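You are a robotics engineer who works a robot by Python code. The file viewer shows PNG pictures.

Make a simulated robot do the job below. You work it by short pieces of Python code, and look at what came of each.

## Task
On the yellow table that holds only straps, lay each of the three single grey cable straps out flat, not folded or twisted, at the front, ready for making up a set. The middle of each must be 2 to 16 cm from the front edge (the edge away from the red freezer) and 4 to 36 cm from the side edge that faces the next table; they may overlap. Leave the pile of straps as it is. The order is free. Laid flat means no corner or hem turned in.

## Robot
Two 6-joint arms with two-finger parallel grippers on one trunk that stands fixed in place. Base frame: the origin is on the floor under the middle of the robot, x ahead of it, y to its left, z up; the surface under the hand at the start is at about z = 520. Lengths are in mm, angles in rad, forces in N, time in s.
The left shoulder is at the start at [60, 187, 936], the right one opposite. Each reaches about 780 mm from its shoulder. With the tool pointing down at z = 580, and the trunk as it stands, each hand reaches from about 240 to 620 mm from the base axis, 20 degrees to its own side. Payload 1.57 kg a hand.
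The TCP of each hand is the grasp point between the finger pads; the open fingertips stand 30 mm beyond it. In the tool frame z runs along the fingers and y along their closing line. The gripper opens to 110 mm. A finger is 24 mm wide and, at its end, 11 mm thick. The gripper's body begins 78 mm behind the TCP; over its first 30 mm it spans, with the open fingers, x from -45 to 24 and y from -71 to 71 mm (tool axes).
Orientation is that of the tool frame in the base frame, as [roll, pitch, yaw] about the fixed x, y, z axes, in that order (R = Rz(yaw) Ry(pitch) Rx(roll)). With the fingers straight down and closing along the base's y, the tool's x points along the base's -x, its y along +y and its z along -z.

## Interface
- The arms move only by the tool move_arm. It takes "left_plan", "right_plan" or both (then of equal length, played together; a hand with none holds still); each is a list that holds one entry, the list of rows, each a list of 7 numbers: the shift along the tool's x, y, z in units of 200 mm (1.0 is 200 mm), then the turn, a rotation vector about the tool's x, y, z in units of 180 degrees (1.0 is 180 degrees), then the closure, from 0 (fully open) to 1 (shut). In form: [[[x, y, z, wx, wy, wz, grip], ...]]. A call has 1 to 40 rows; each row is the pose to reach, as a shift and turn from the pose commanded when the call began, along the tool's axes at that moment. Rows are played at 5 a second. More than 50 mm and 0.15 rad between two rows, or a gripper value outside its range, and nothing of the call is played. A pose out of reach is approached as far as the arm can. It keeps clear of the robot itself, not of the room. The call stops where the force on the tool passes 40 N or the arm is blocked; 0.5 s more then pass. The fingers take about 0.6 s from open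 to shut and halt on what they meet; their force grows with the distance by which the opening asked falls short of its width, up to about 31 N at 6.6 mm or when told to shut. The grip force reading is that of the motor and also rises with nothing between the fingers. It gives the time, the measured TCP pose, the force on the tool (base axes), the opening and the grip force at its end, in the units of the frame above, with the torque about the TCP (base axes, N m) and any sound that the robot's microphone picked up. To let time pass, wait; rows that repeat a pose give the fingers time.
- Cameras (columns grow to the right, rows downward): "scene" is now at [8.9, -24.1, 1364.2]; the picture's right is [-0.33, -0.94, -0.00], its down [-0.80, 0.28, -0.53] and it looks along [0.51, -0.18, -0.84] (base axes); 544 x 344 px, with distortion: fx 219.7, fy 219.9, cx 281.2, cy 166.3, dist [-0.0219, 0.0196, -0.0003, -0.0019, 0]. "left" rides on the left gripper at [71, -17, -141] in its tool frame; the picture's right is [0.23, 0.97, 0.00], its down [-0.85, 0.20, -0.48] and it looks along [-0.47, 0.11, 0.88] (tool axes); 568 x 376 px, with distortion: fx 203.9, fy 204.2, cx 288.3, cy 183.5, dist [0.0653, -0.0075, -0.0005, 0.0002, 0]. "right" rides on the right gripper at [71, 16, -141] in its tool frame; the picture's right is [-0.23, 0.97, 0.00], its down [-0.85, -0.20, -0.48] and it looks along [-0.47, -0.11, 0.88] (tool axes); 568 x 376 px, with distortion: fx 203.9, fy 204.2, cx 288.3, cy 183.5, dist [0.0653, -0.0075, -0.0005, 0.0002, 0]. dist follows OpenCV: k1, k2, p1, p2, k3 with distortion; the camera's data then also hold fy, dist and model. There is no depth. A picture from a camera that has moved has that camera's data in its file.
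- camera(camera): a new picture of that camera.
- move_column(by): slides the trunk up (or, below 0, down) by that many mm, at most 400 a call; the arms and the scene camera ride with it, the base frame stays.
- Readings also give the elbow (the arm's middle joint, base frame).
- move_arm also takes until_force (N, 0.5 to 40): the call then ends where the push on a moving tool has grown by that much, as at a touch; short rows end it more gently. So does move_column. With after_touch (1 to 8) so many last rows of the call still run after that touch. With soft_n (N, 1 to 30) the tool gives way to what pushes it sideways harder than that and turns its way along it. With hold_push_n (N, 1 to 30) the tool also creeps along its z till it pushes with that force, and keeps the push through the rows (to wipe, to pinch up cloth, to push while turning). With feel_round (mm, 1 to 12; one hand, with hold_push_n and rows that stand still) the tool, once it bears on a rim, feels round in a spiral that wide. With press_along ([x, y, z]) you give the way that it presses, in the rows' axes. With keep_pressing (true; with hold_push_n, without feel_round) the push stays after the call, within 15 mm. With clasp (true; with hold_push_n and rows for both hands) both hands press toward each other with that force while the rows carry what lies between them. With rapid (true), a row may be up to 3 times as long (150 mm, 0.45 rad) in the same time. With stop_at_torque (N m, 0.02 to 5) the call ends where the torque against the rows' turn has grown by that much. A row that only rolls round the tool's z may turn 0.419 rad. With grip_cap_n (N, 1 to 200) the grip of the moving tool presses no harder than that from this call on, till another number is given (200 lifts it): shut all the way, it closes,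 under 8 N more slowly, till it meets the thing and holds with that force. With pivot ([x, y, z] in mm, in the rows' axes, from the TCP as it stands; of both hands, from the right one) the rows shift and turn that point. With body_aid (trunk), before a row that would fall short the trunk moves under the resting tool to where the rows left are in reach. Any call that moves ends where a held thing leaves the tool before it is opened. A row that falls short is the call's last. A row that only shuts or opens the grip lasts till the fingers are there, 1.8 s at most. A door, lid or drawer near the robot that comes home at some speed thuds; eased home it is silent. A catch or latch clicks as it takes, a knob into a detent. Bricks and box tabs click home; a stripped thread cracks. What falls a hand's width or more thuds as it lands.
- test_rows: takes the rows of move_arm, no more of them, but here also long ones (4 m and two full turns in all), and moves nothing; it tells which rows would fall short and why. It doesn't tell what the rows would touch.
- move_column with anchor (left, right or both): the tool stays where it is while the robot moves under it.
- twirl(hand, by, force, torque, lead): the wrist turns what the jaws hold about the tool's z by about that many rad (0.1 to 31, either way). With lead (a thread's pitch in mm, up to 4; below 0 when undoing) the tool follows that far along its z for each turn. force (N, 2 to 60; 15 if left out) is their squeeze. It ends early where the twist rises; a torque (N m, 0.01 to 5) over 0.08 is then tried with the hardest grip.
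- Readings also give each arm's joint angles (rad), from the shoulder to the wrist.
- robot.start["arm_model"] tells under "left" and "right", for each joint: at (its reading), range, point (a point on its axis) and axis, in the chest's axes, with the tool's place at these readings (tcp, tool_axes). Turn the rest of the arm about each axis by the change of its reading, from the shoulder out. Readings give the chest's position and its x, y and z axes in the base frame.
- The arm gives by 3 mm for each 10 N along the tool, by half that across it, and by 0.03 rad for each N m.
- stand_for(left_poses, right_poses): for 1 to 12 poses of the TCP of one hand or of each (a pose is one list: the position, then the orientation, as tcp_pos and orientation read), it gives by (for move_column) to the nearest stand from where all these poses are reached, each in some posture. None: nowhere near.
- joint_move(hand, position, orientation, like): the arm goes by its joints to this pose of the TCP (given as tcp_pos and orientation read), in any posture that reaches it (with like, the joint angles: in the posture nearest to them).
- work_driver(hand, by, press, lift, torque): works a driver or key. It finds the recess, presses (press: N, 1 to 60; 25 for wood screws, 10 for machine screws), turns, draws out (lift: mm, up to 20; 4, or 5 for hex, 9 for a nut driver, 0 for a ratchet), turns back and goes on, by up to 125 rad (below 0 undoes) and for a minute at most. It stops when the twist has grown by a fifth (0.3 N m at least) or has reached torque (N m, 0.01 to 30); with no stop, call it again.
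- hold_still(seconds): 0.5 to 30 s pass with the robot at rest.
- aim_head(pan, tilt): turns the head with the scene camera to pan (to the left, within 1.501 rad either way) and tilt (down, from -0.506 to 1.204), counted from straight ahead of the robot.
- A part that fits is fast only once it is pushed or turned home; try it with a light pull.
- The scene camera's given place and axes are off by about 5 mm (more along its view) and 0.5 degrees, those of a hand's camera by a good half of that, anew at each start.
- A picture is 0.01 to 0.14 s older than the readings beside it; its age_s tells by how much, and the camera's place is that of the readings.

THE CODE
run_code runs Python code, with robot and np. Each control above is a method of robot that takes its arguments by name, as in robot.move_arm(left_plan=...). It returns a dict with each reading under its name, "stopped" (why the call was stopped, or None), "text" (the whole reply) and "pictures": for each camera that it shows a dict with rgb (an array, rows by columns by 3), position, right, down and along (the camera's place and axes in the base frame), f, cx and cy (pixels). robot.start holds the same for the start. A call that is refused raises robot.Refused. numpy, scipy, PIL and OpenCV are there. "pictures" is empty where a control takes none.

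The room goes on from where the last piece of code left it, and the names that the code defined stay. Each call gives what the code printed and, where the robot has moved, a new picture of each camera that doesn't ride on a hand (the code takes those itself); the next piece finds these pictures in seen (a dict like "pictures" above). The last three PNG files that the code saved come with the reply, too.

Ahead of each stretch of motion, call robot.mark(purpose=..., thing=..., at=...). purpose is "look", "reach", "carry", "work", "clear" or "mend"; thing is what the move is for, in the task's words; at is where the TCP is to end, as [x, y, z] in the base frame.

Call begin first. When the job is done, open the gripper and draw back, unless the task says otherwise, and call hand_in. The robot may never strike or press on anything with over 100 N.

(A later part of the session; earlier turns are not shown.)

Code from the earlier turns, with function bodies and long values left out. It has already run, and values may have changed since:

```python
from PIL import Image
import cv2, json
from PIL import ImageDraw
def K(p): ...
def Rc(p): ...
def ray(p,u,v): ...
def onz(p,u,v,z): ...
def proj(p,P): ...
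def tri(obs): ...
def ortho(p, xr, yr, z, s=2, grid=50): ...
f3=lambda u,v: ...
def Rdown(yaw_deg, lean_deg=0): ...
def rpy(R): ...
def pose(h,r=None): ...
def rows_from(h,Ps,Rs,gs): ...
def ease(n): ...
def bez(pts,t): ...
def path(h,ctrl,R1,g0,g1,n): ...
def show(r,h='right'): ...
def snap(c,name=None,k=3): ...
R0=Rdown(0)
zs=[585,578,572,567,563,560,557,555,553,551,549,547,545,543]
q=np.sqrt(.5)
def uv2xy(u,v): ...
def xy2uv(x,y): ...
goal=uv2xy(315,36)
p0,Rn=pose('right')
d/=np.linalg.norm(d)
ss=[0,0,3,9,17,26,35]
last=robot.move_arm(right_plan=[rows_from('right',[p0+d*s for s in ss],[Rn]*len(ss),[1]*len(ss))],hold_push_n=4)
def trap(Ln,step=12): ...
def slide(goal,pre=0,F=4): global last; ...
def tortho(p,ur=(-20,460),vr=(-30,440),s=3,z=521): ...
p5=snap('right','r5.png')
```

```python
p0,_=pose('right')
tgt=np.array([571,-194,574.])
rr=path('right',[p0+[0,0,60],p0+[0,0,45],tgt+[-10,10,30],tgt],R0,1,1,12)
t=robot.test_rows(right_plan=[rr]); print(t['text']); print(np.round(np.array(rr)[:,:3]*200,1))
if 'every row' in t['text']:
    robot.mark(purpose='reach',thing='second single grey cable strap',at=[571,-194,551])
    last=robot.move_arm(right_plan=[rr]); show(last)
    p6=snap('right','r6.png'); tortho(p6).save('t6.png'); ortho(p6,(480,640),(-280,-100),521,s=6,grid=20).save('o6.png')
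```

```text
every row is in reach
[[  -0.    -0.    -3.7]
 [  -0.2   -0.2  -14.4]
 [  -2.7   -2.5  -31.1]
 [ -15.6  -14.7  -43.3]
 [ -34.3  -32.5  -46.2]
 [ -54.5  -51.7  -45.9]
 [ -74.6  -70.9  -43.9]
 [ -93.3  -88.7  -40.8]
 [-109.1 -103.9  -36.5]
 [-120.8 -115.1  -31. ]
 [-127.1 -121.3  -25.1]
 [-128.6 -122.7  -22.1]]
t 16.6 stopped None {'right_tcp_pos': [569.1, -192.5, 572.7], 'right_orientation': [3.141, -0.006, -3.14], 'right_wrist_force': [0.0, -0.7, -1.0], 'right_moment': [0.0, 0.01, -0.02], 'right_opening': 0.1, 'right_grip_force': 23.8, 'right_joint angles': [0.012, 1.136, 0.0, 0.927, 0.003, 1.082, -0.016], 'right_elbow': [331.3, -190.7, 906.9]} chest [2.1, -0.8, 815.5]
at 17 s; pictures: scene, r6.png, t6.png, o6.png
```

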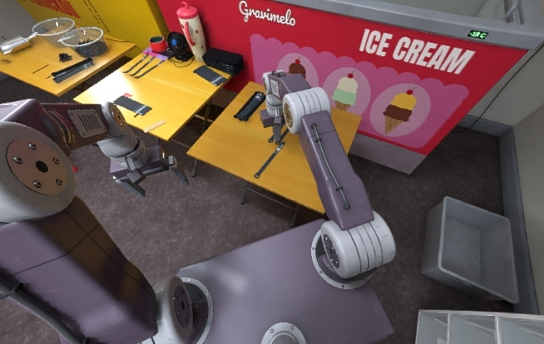

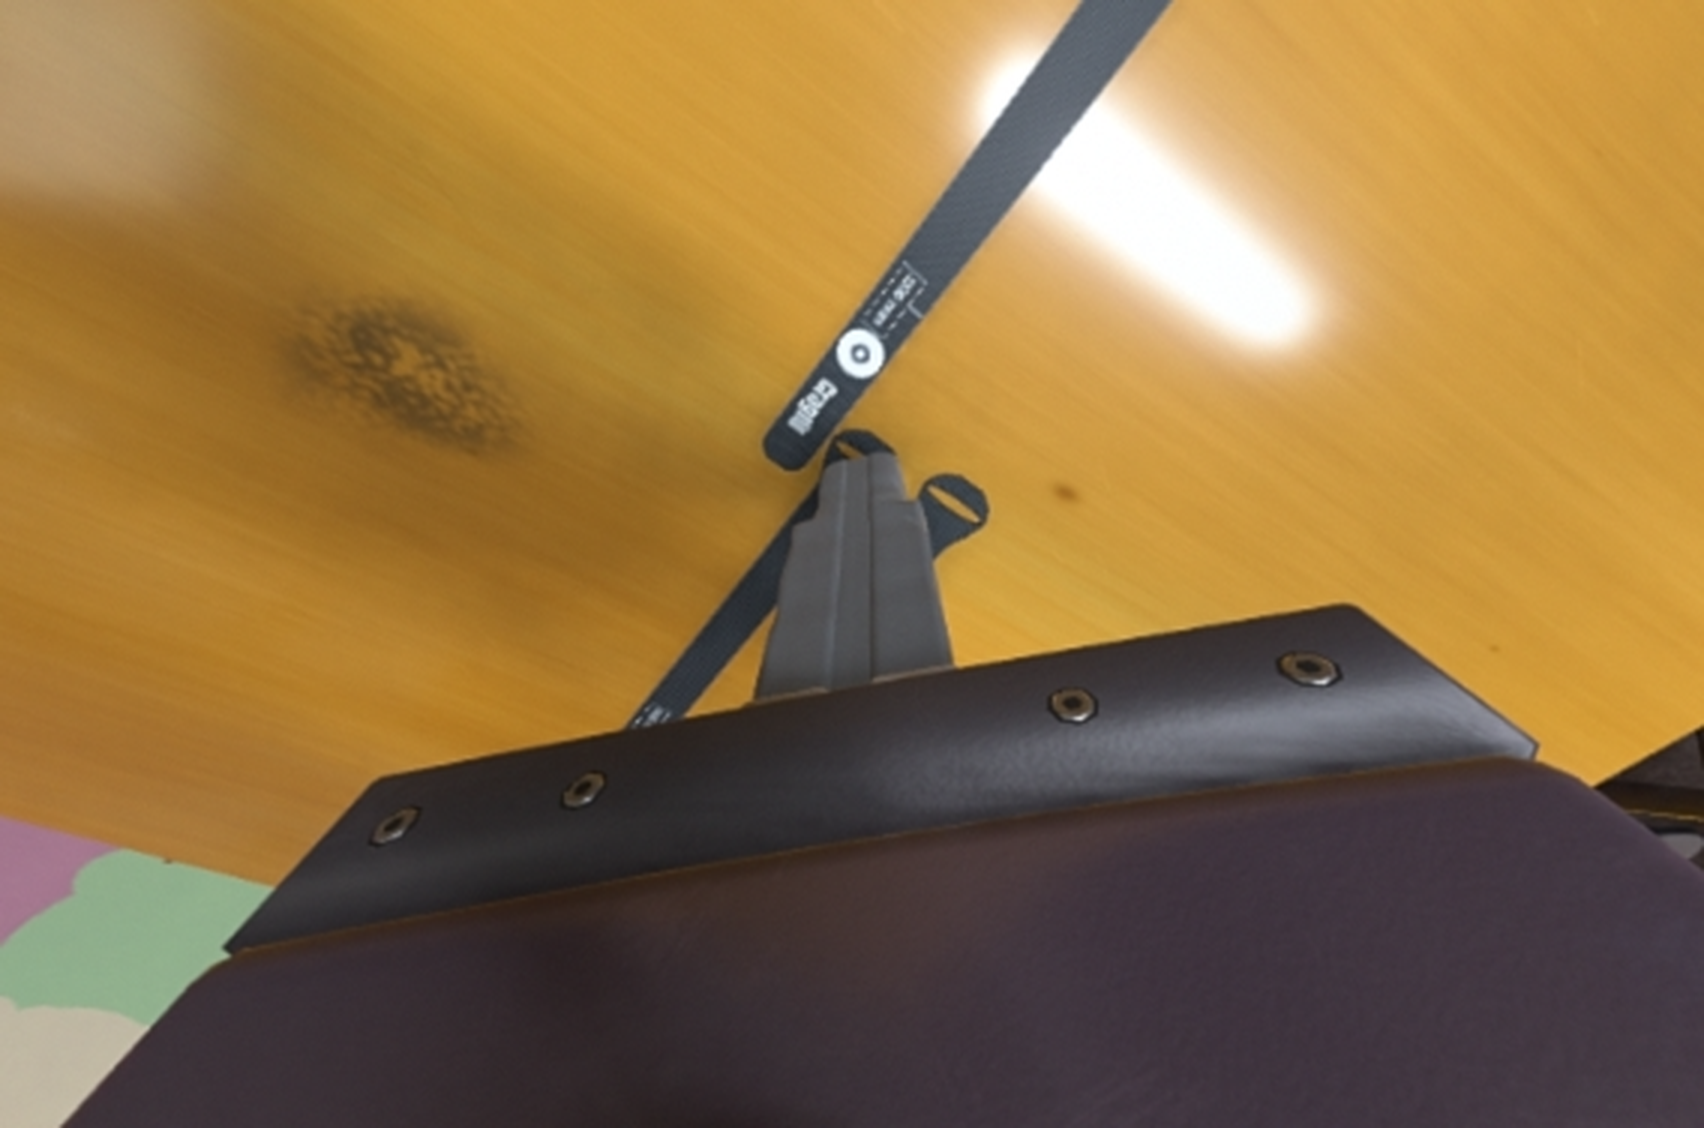

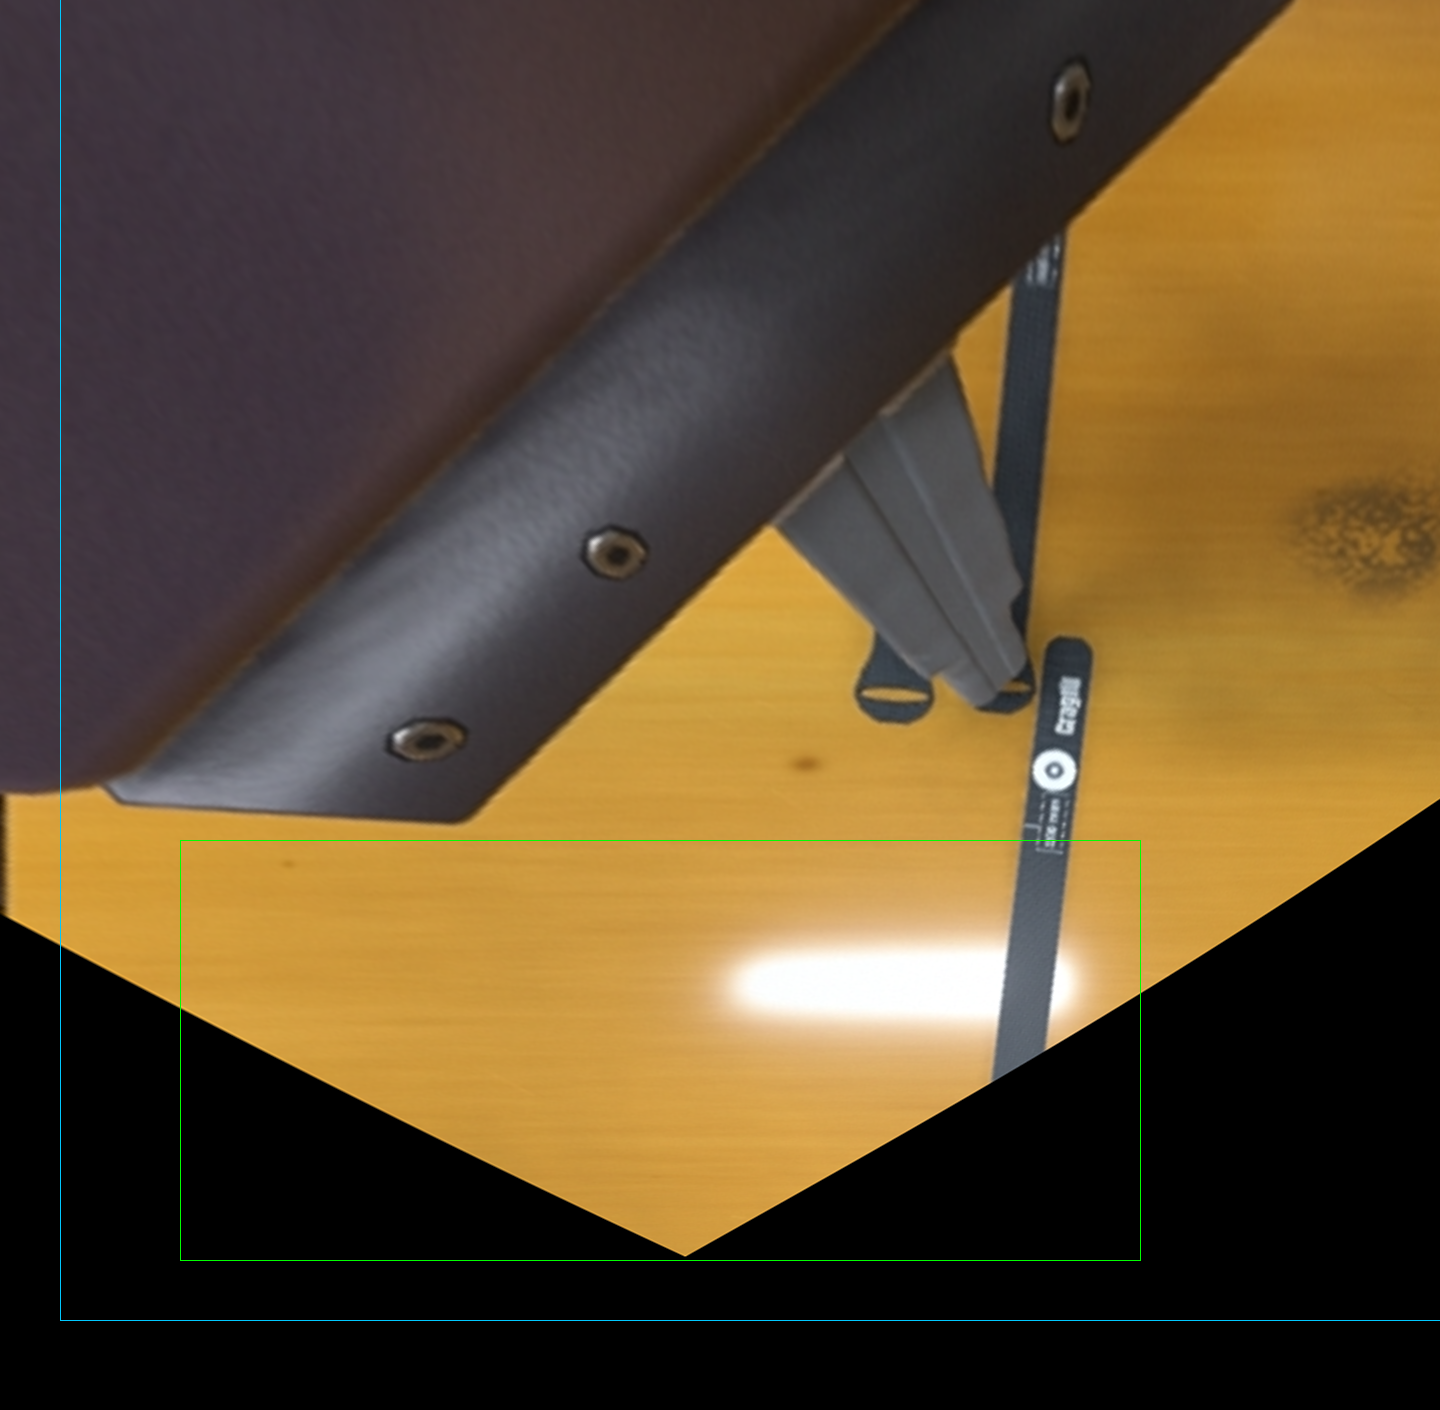

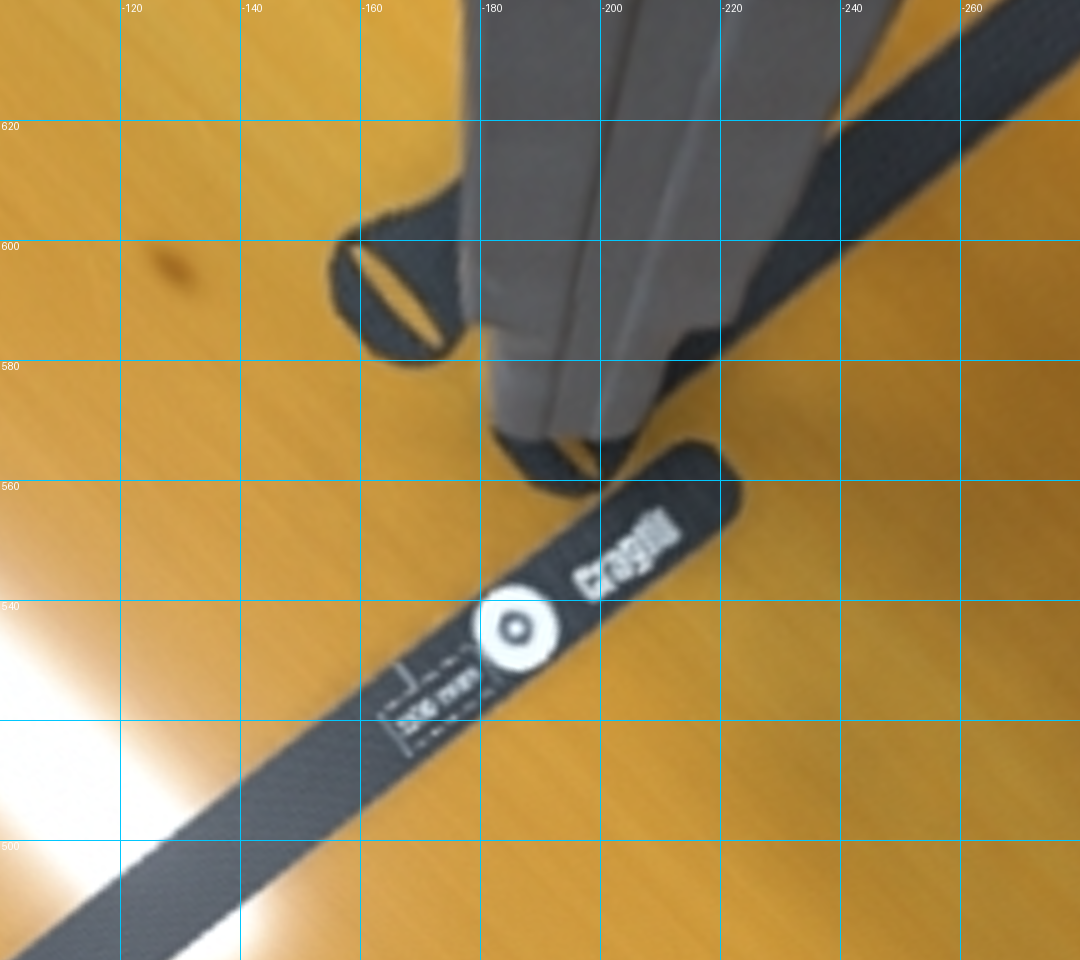

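```python
p0,_=pose('right')
zs=[570,567,564,561,559,557,555,553,551,549,547,545]
yaws=[-5,-13,-21,-29,-36,-40]+[-40]*6
xy=[p0[:2]+(np.array([572,-192])-p0[:2])*min(1,(i+1)/5) for i in range(len(zs))]
last=robot.move_arm(right_plan=[rows_from('right',[[*a,z] for a,z in zip(xy,zs)],[Rdown(y) for y in yaws],[1]*len(zs))],until_force=3); show(last)
print(xy2uv(*pose('right')[0][:2]))
p7=snap('right','r7.png'); tortho(p7,ur=(200,400),vr=(60,280),s=5).save('t7.png')
```

```text
t 19.2 stopped stopped in row 11 (right hand): the force on the tool changed by as much as was asked; the commanded pose now lies on the row's line, as far along as the tool got {'right_tcp_pos': [572.6, -191.5, 551.6], 'right_orientation': [3.139, 0.002, 2.439], 'right_wrist_force': [-0.6, -0.2, -0.4], 'right_moment': [0.02, -0.01, 0.03], 'right_opening': 0.1, 'right_grip_force': 24.3, 'right_joint angles': [0.009, 1.182, 0.0, 0.916, 0.002, 1.038, 0.691], 'right_elbow': [335.4, -189.7, 895.0]} chest [2.0, -0.8, 815.4]
[308.9349527 213.6169586]
at 19 s; pictures: scene, r7.png, t7.png
```

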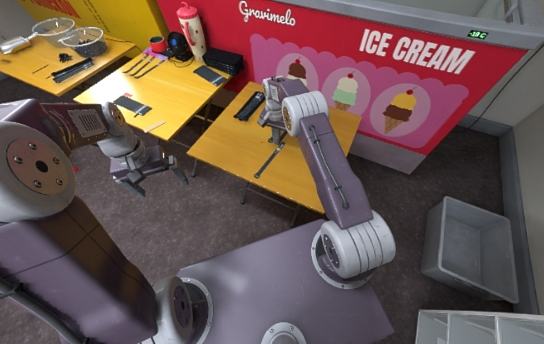

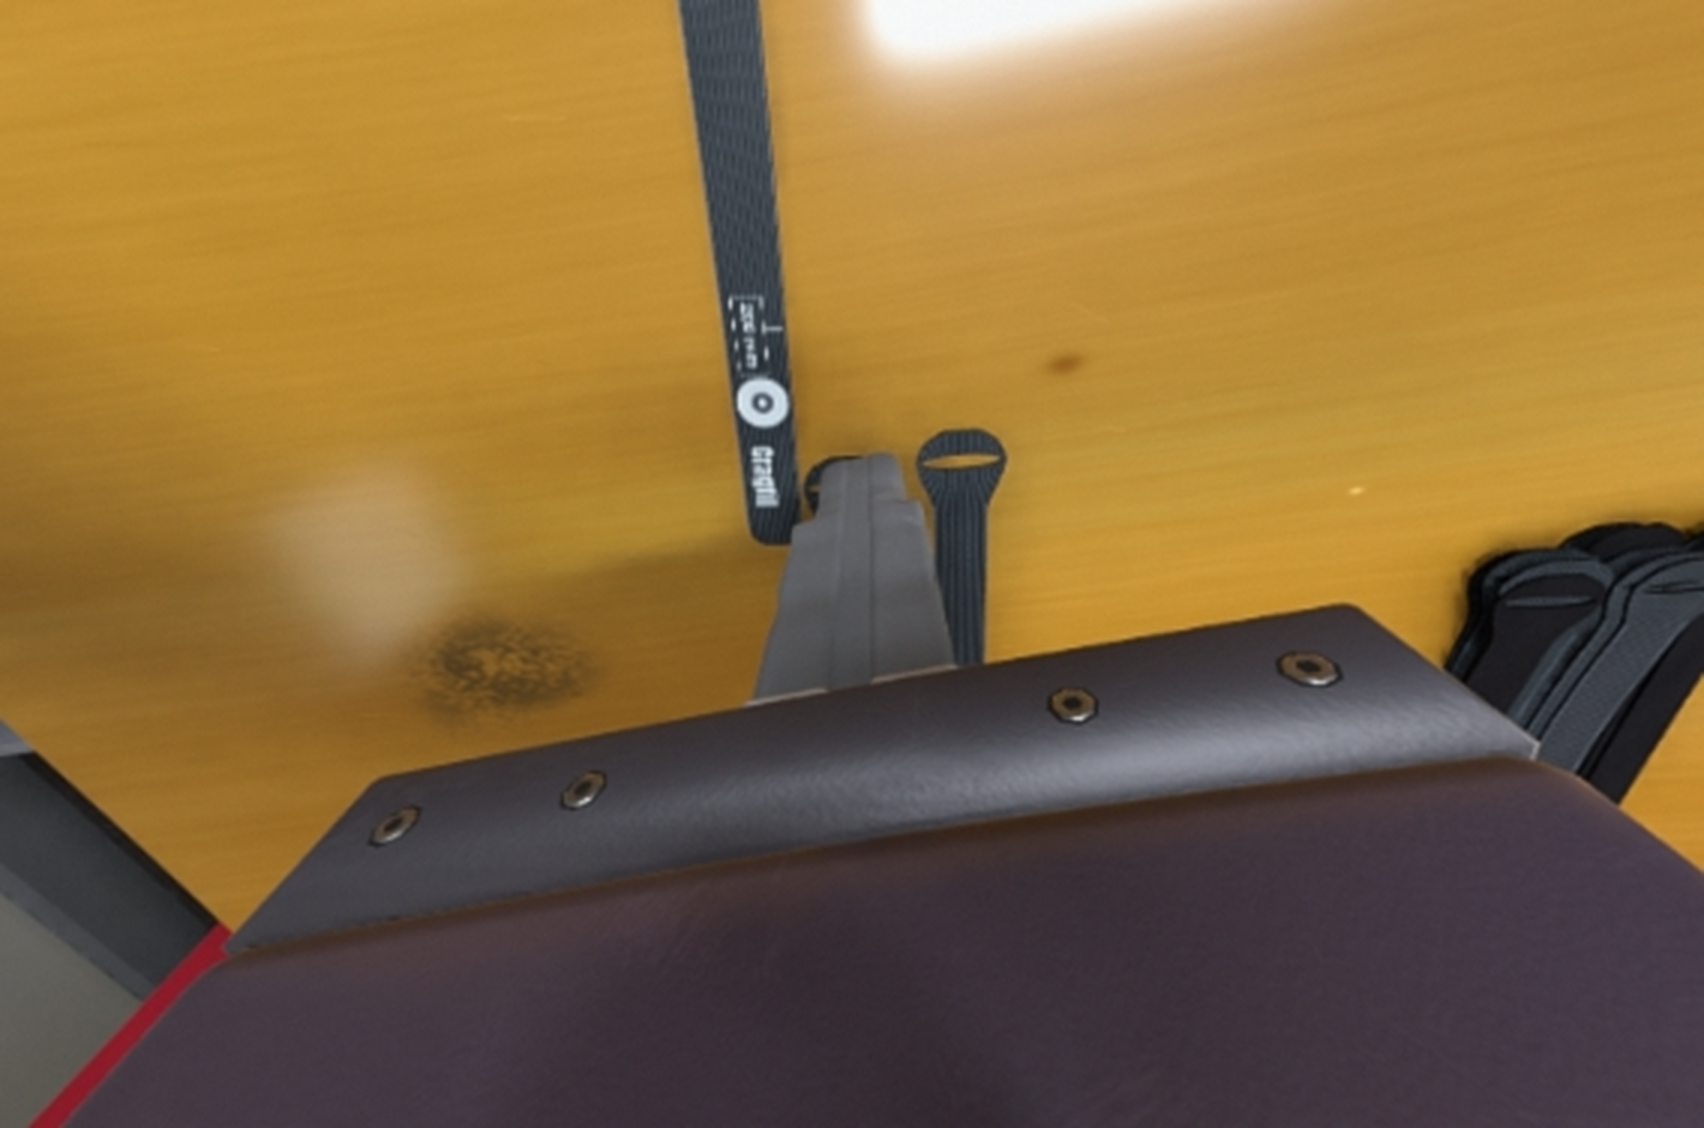

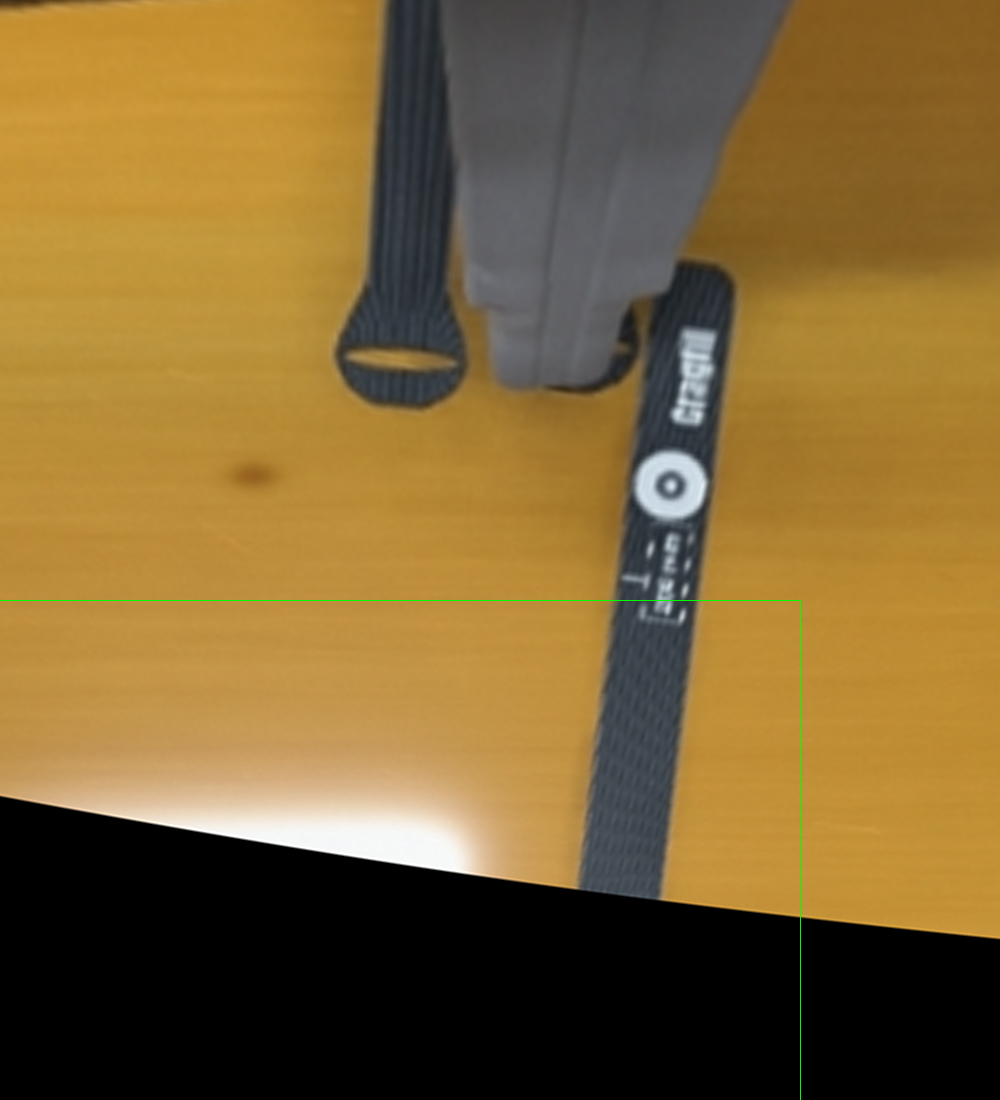

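```python
goal=uv2xy(280.5,38)
robot.mark(purpose='carry',thing='second single grey cable strap',at=[*map(float,goal),551])
slide(goal,pre=2); print(xy2uv(*pose('right')[0][:2]))
p8=snap('right','r8.png'); tortho(p8,ur=(160,400),vr=(-20,200),s=4).save('t8.png'); tortho(snap('left'),s=2).save('tl8.png')
```

```text
t 23.4 stopped None {'right_tcp_pos': [468.5, -46.8, 551.3], 'right_orientation': [3.136, 0.005, 2.441], 'right_wrist_force': [1.7, -0.7, 4.9], 'right_moment': [-0.04, -0.04, -0.01], 'right_opening': 0.1, 'right_grip_force': 23.4, 'right_joint angles': [-0.33, 0.899, 0.0, 1.553, -0.003, 0.682, 1.031], 'right_elbow': [288.2, -105.2, 967.2]} chest [0.3, 0.0, 815.9]
[280.22641738  37.68879144]
at 23 s; pictures: scene, r8.png, t8.png, tl8.png
```

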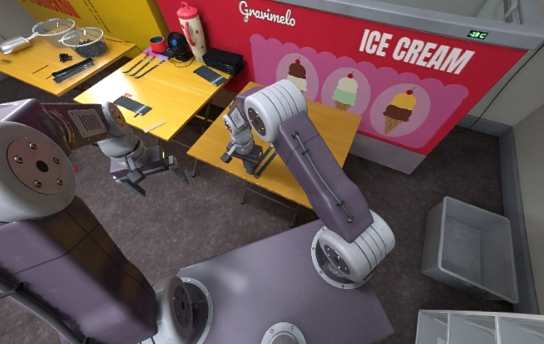

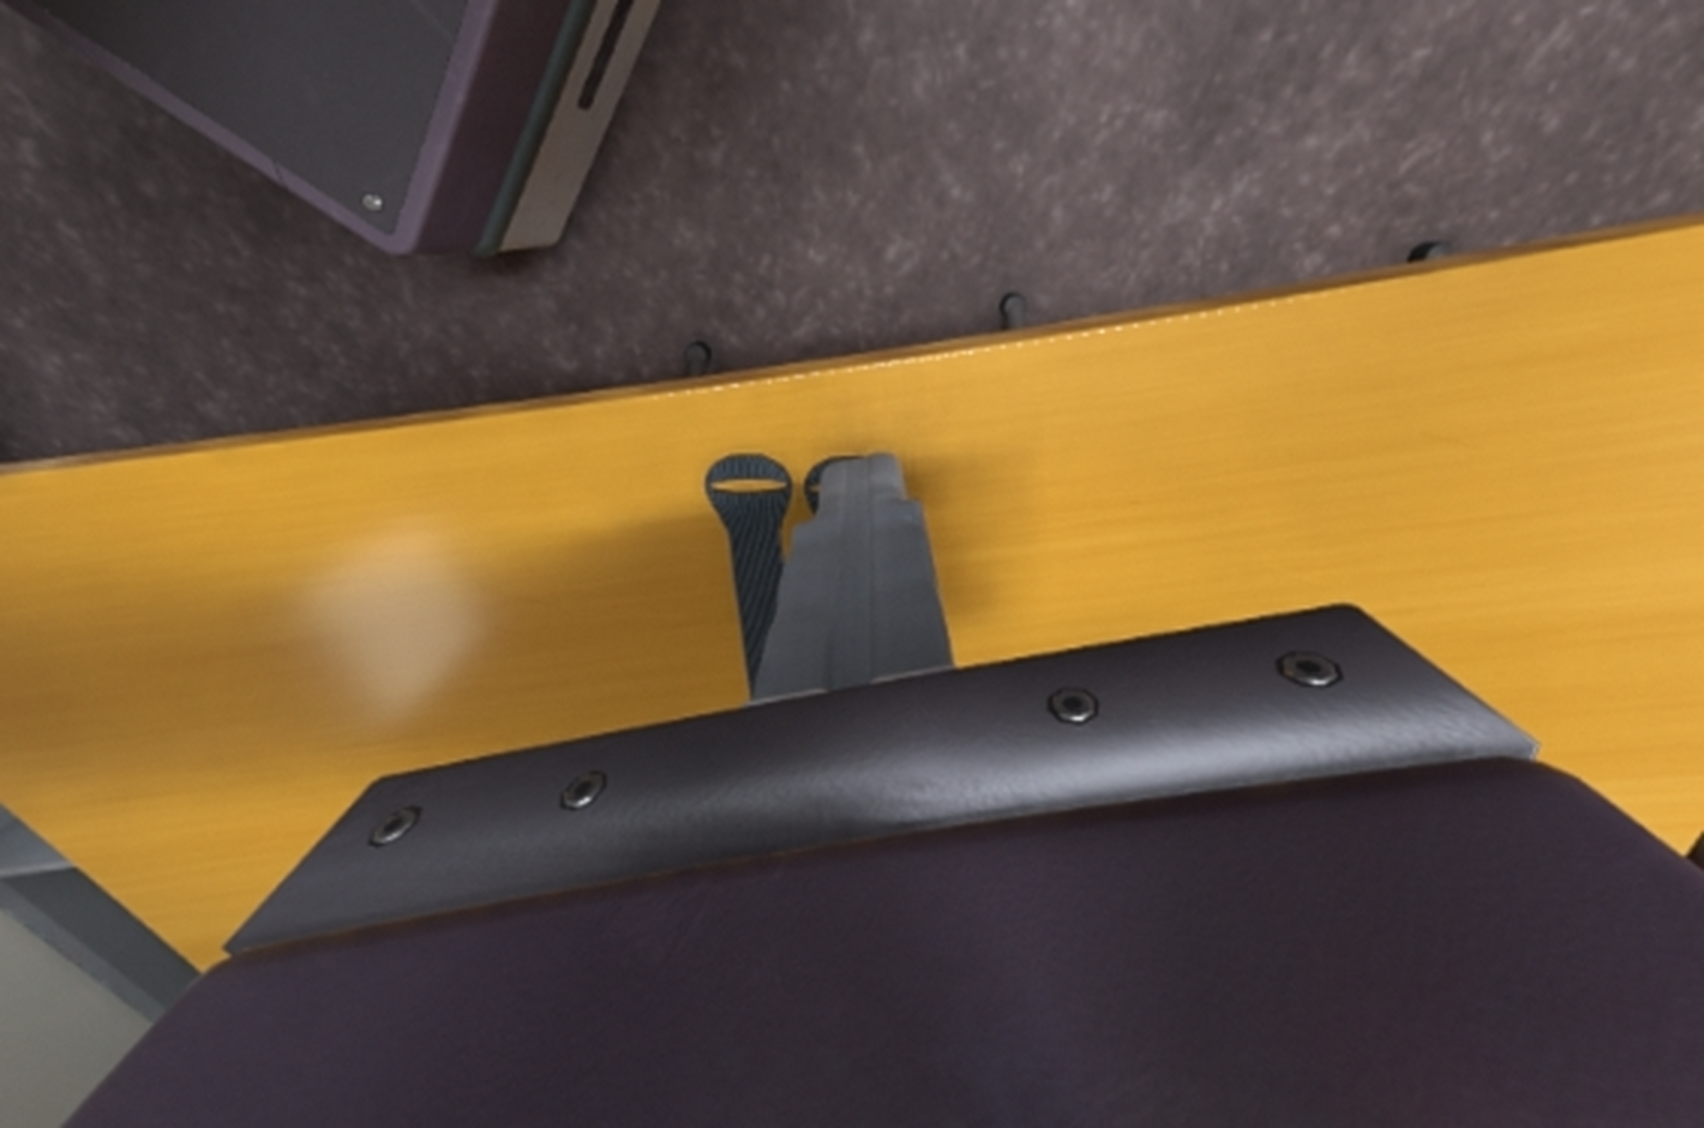

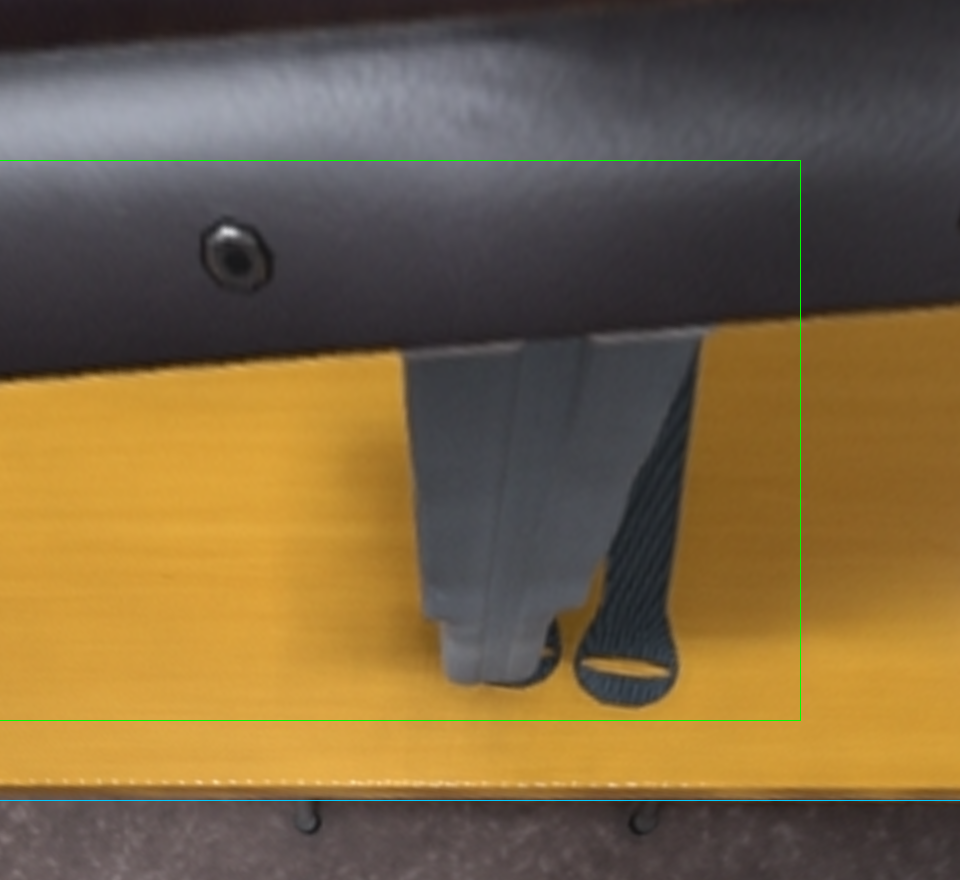

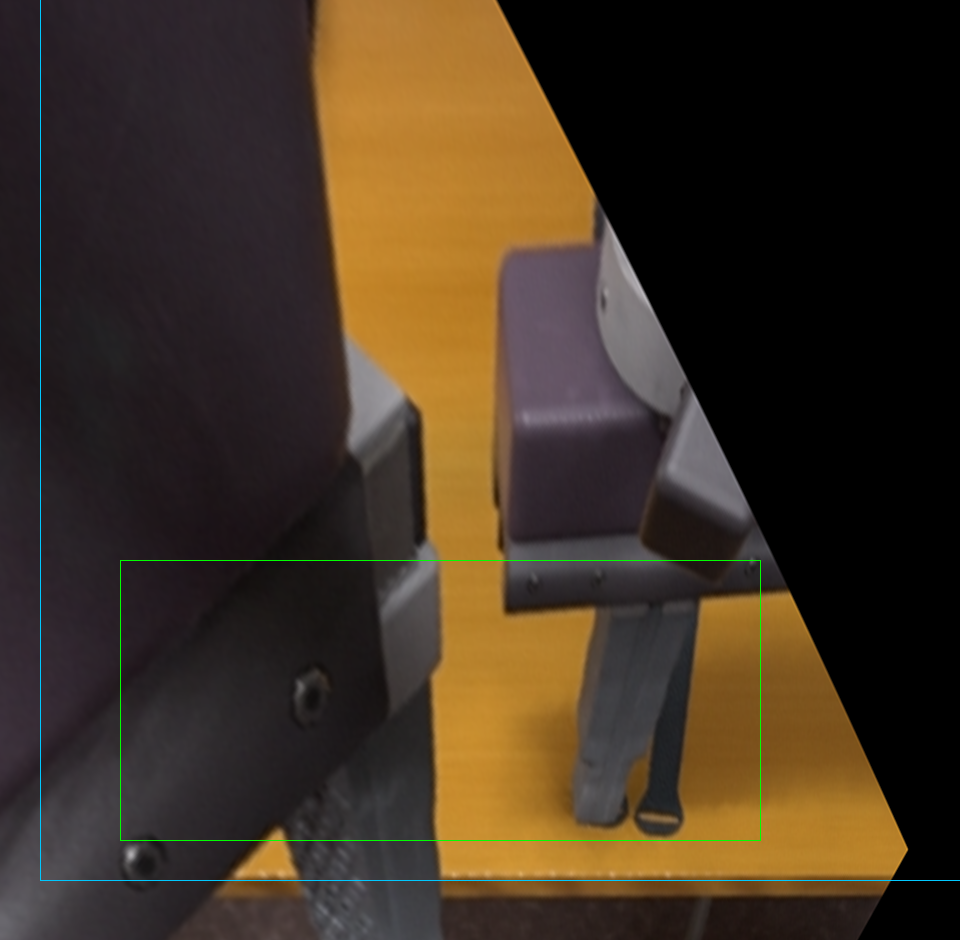

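```python
p0,_=pose('right')
xyA=uv2xy(276,215); print(xyA)
for lean in [0,1,2,3,4,5,6,8]:
    RA=Rdown(-40,lean)
    tgt=np.r_[xyA,540]-30*RA[:,2]
    rr=path('right',[p0+[0,0,55],p0+[0,0,45],tgt+[-10,10,25],tgt],RA,1,1,12)+rows_from('right',[tgt-[0,0,22]],[RA],[1])
    print(lean,robot.test_rows(right_plan=[rr])['text'])
```

```text
[ 596.86648635 -169.18942956]
0 every row is in reach
1 every row is in reach
2 every row is in reach
3 every row is in reach
4 every row is in reach
5 every row is in reach
6 every row is in reach
8 every row is in reach
at 23 s; pictures: scene
```

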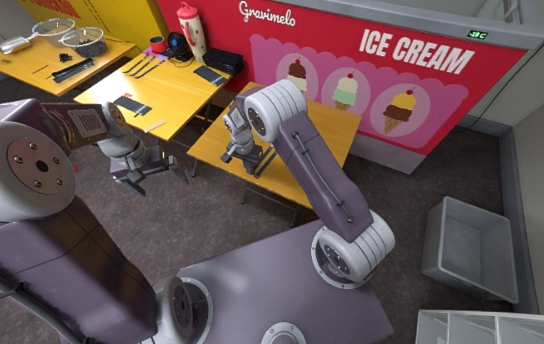

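```python
RA=Rdown(-40,3)
xyA=uv2xy(276,214)
tgt=np.r_[xyA,538]-30*RA[:,2]
robot.mark(purpose='reach',thing='third single grey cable strap',at=[float(tgt[0]),float(tgt[1]),552])
rr=path('right',[p0+[0,0,55],p0+[0,0,45],tgt+[-10,10,25],tgt],RA,1,1,12)
last=robot.move_arm(right_plan=[rr]); show(last)
P,Rn=pose('right'); tip=P+30*Rn[:,2]; print(tip,xy2uv(*tip[:2]))
p9=snap('right','r9.png'); tortho(p9,ur=(200,400),vr=(60,280),s=5).save('t9.png')
```

```text
t 26.1 stopped None {'right_tcp_pos': [595.4, -170.4, 566.4], 'right_orientation': [-3.137, 0.044, 2.441], 'right_wrist_force': [0.0, -0.2, -0.7], 'right_moment': [0.02, 0.04, -0.01], 'right_opening': 0.1, 'right_grip_force': 24.1, 'right_joint angles': [-0.049, 1.25, 0.0, 0.709, -0.037, 1.152, 0.764], 'right_elbow': [340.7, -173.6, 877.6]} chest [1.4, 0.4, 815.1]
[ 596.31992914 -171.35600868  536.4293514 ] [277.91847709 216.14552848]
at 26 s; pictures: scene, r9.png, t9.png
```

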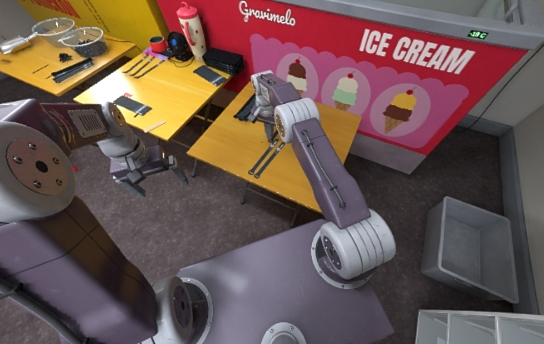

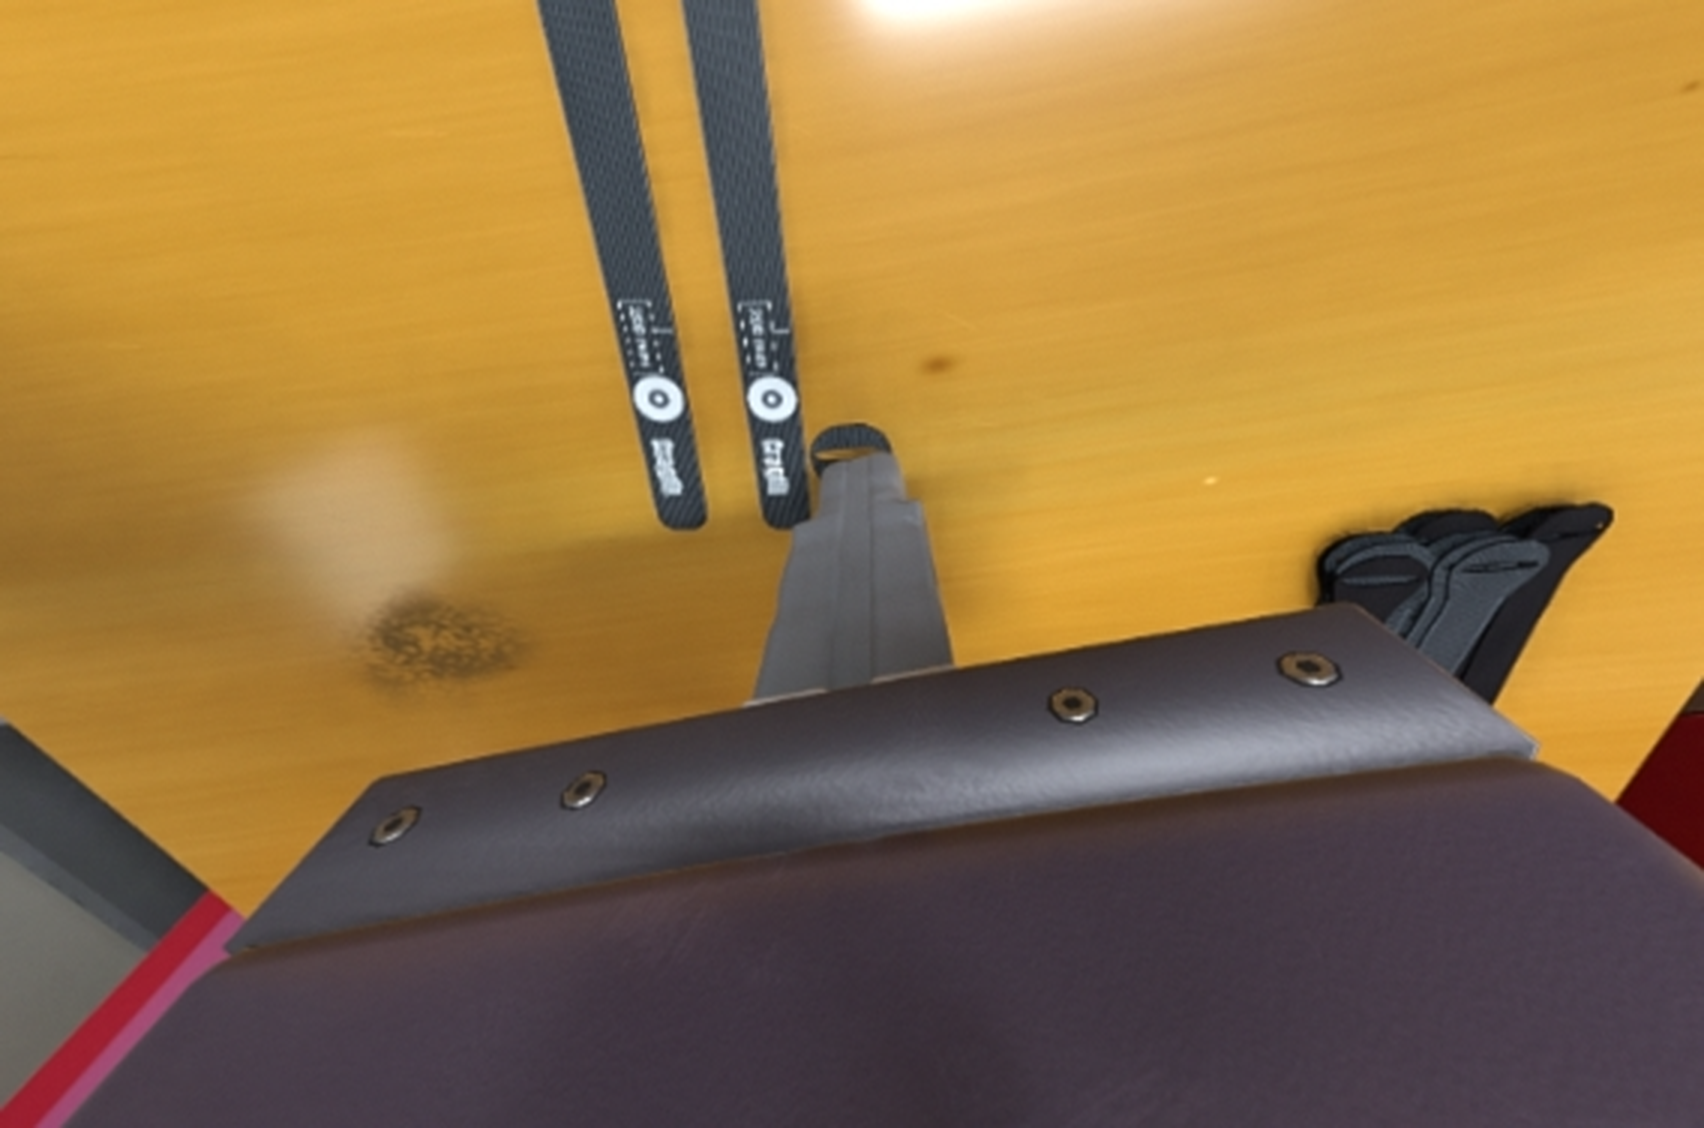

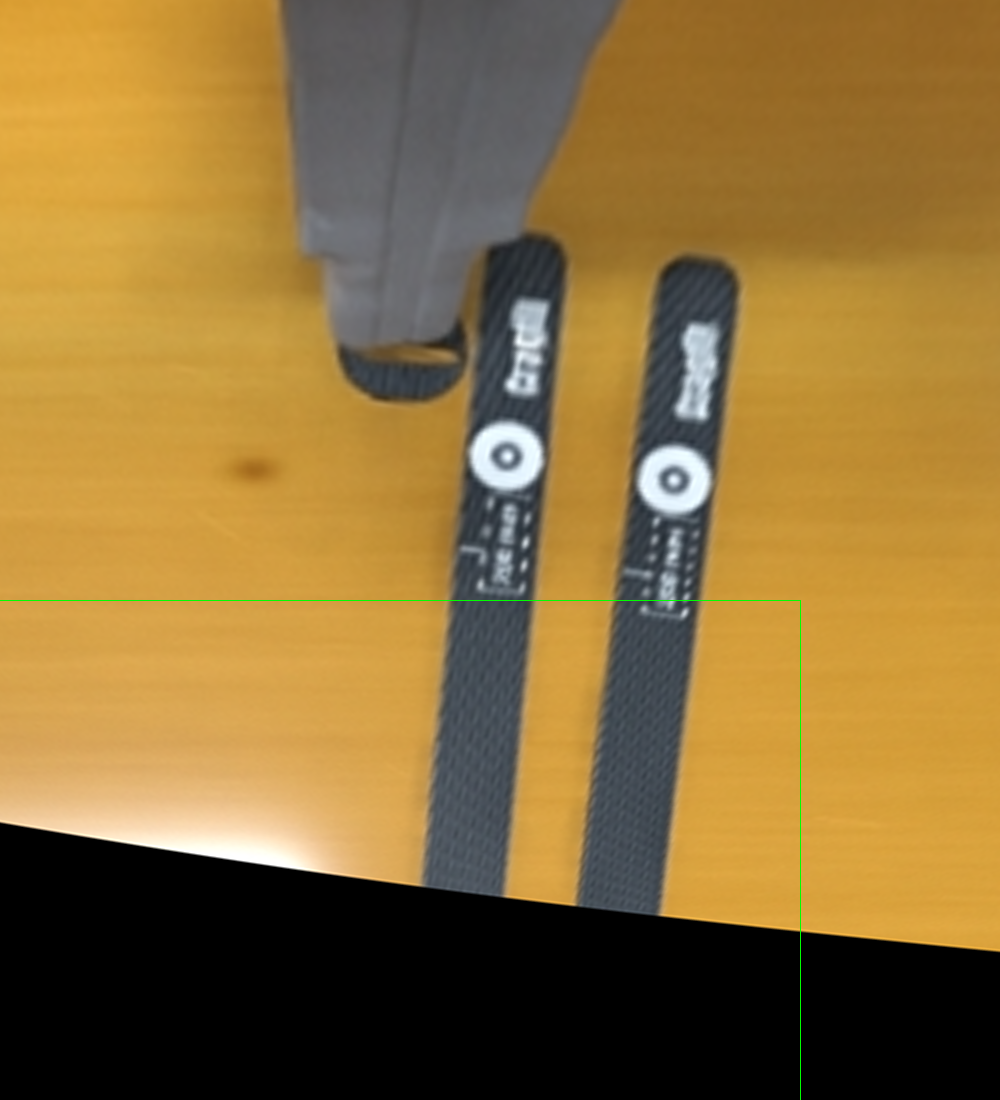

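```python
p0,Rn=pose('right')
zs=[563,560,557,555,553,551,549,547,545]
last=robot.move_arm(right_plan=[rows_from('right',[[p0[0]+.5,p0[1]+.5,z] for z in zs],[Rn]*len(zs),[1]*len(zs))],until_force=3); show(last)
P,Rn=pose('right'); tip=P+30*Rn[:,2]; print(tip,xy2uv(*tip[:2]),xy2uv(*P[:2]))
p10=snap('right'); tortho(p10,ur=(200,400),vr=(130,280),s=5).save('t10.png')
```

```text
t 28.3 stopped stopped in row 8 (right hand): the force on the tool changed by as much as was asked; the commanded pose now lies on the row's line, as far along as the tool got {'right_tcp_pos': [596.4, -167.7, 551.9], 'right_orientation': [-3.137, 0.045, 2.442], 'right_wrist_force': [0.5, -0.3, -0.1], 'right_moment': [-0.01, -0.01, -0.03], 'right_opening': 0.1, 'right_grip_force': 24.3, 'right_joint angles': [-0.052, 1.285, 0.0, 0.693, -0.037, 1.131, 0.768], 'right_elbow': [344.5, -172.6, 864.7]} chest [1.3, 0.4, 815.0]
[ 597.34381486 -168.67438612  521.93068594] [275.29828706 214.97333152] [275.27666992 213.6169586 ]
at 28 s; pictures: scene, t10.png
```

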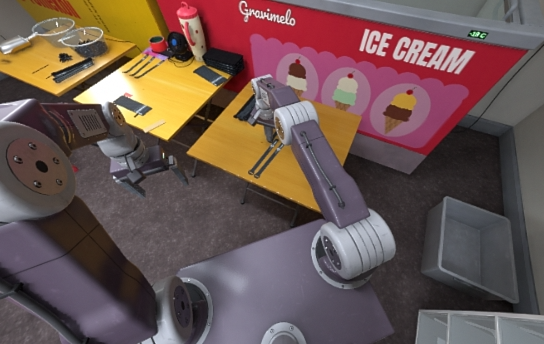

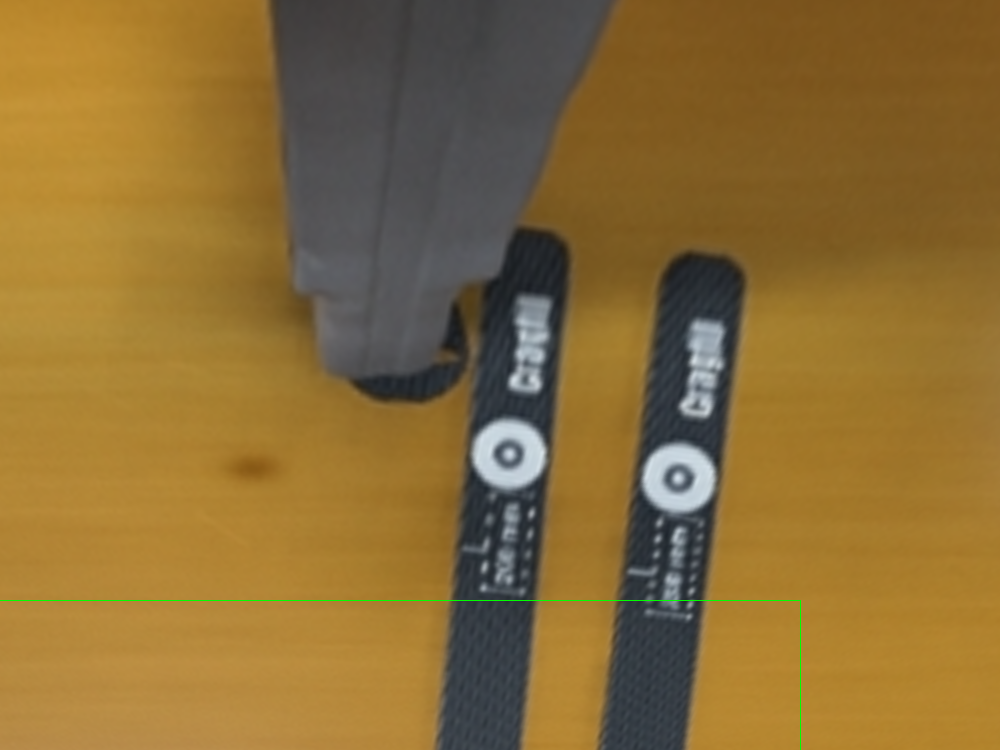

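```python
goal=uv2xy(248,40)
robot.mark(purpose='carry',thing='third single grey cable strap',at=[*map(float,goal),552])
slide(goal,pre=2); print(xy2uv(*pose('right')[0][:2]))
p11=snap('right','r11.png'); tortho(p11,ur=(160,400),vr=(-20,200),s=4).save('t11.png'); tortho(snap('left'),s=2).save('tl11.png')
```

```text
t 32.5 stopped None {'right_tcp_pos': [492.6, -25.7, 552.1], 'right_orientation': [-3.139, 0.05, 2.442], 'right_wrist_force': [0.1, -1.1, 4.4], 'right_moment': [0.01, 0.03, 0.0], 'right_opening': 0.1, 'right_grip_force': 24.2, 'right_joint angles': [-0.382, 0.969, 0.0, 1.391, -0.066, 0.761, 1.131], 'right_elbow': [293.7, -92.7, 950.5]} chest [1.3, 0.7, 815.8]
[248.26519087  39.81011178]
at 33 s; pictures: scene, r11.png, t11.png, tl11.png
```

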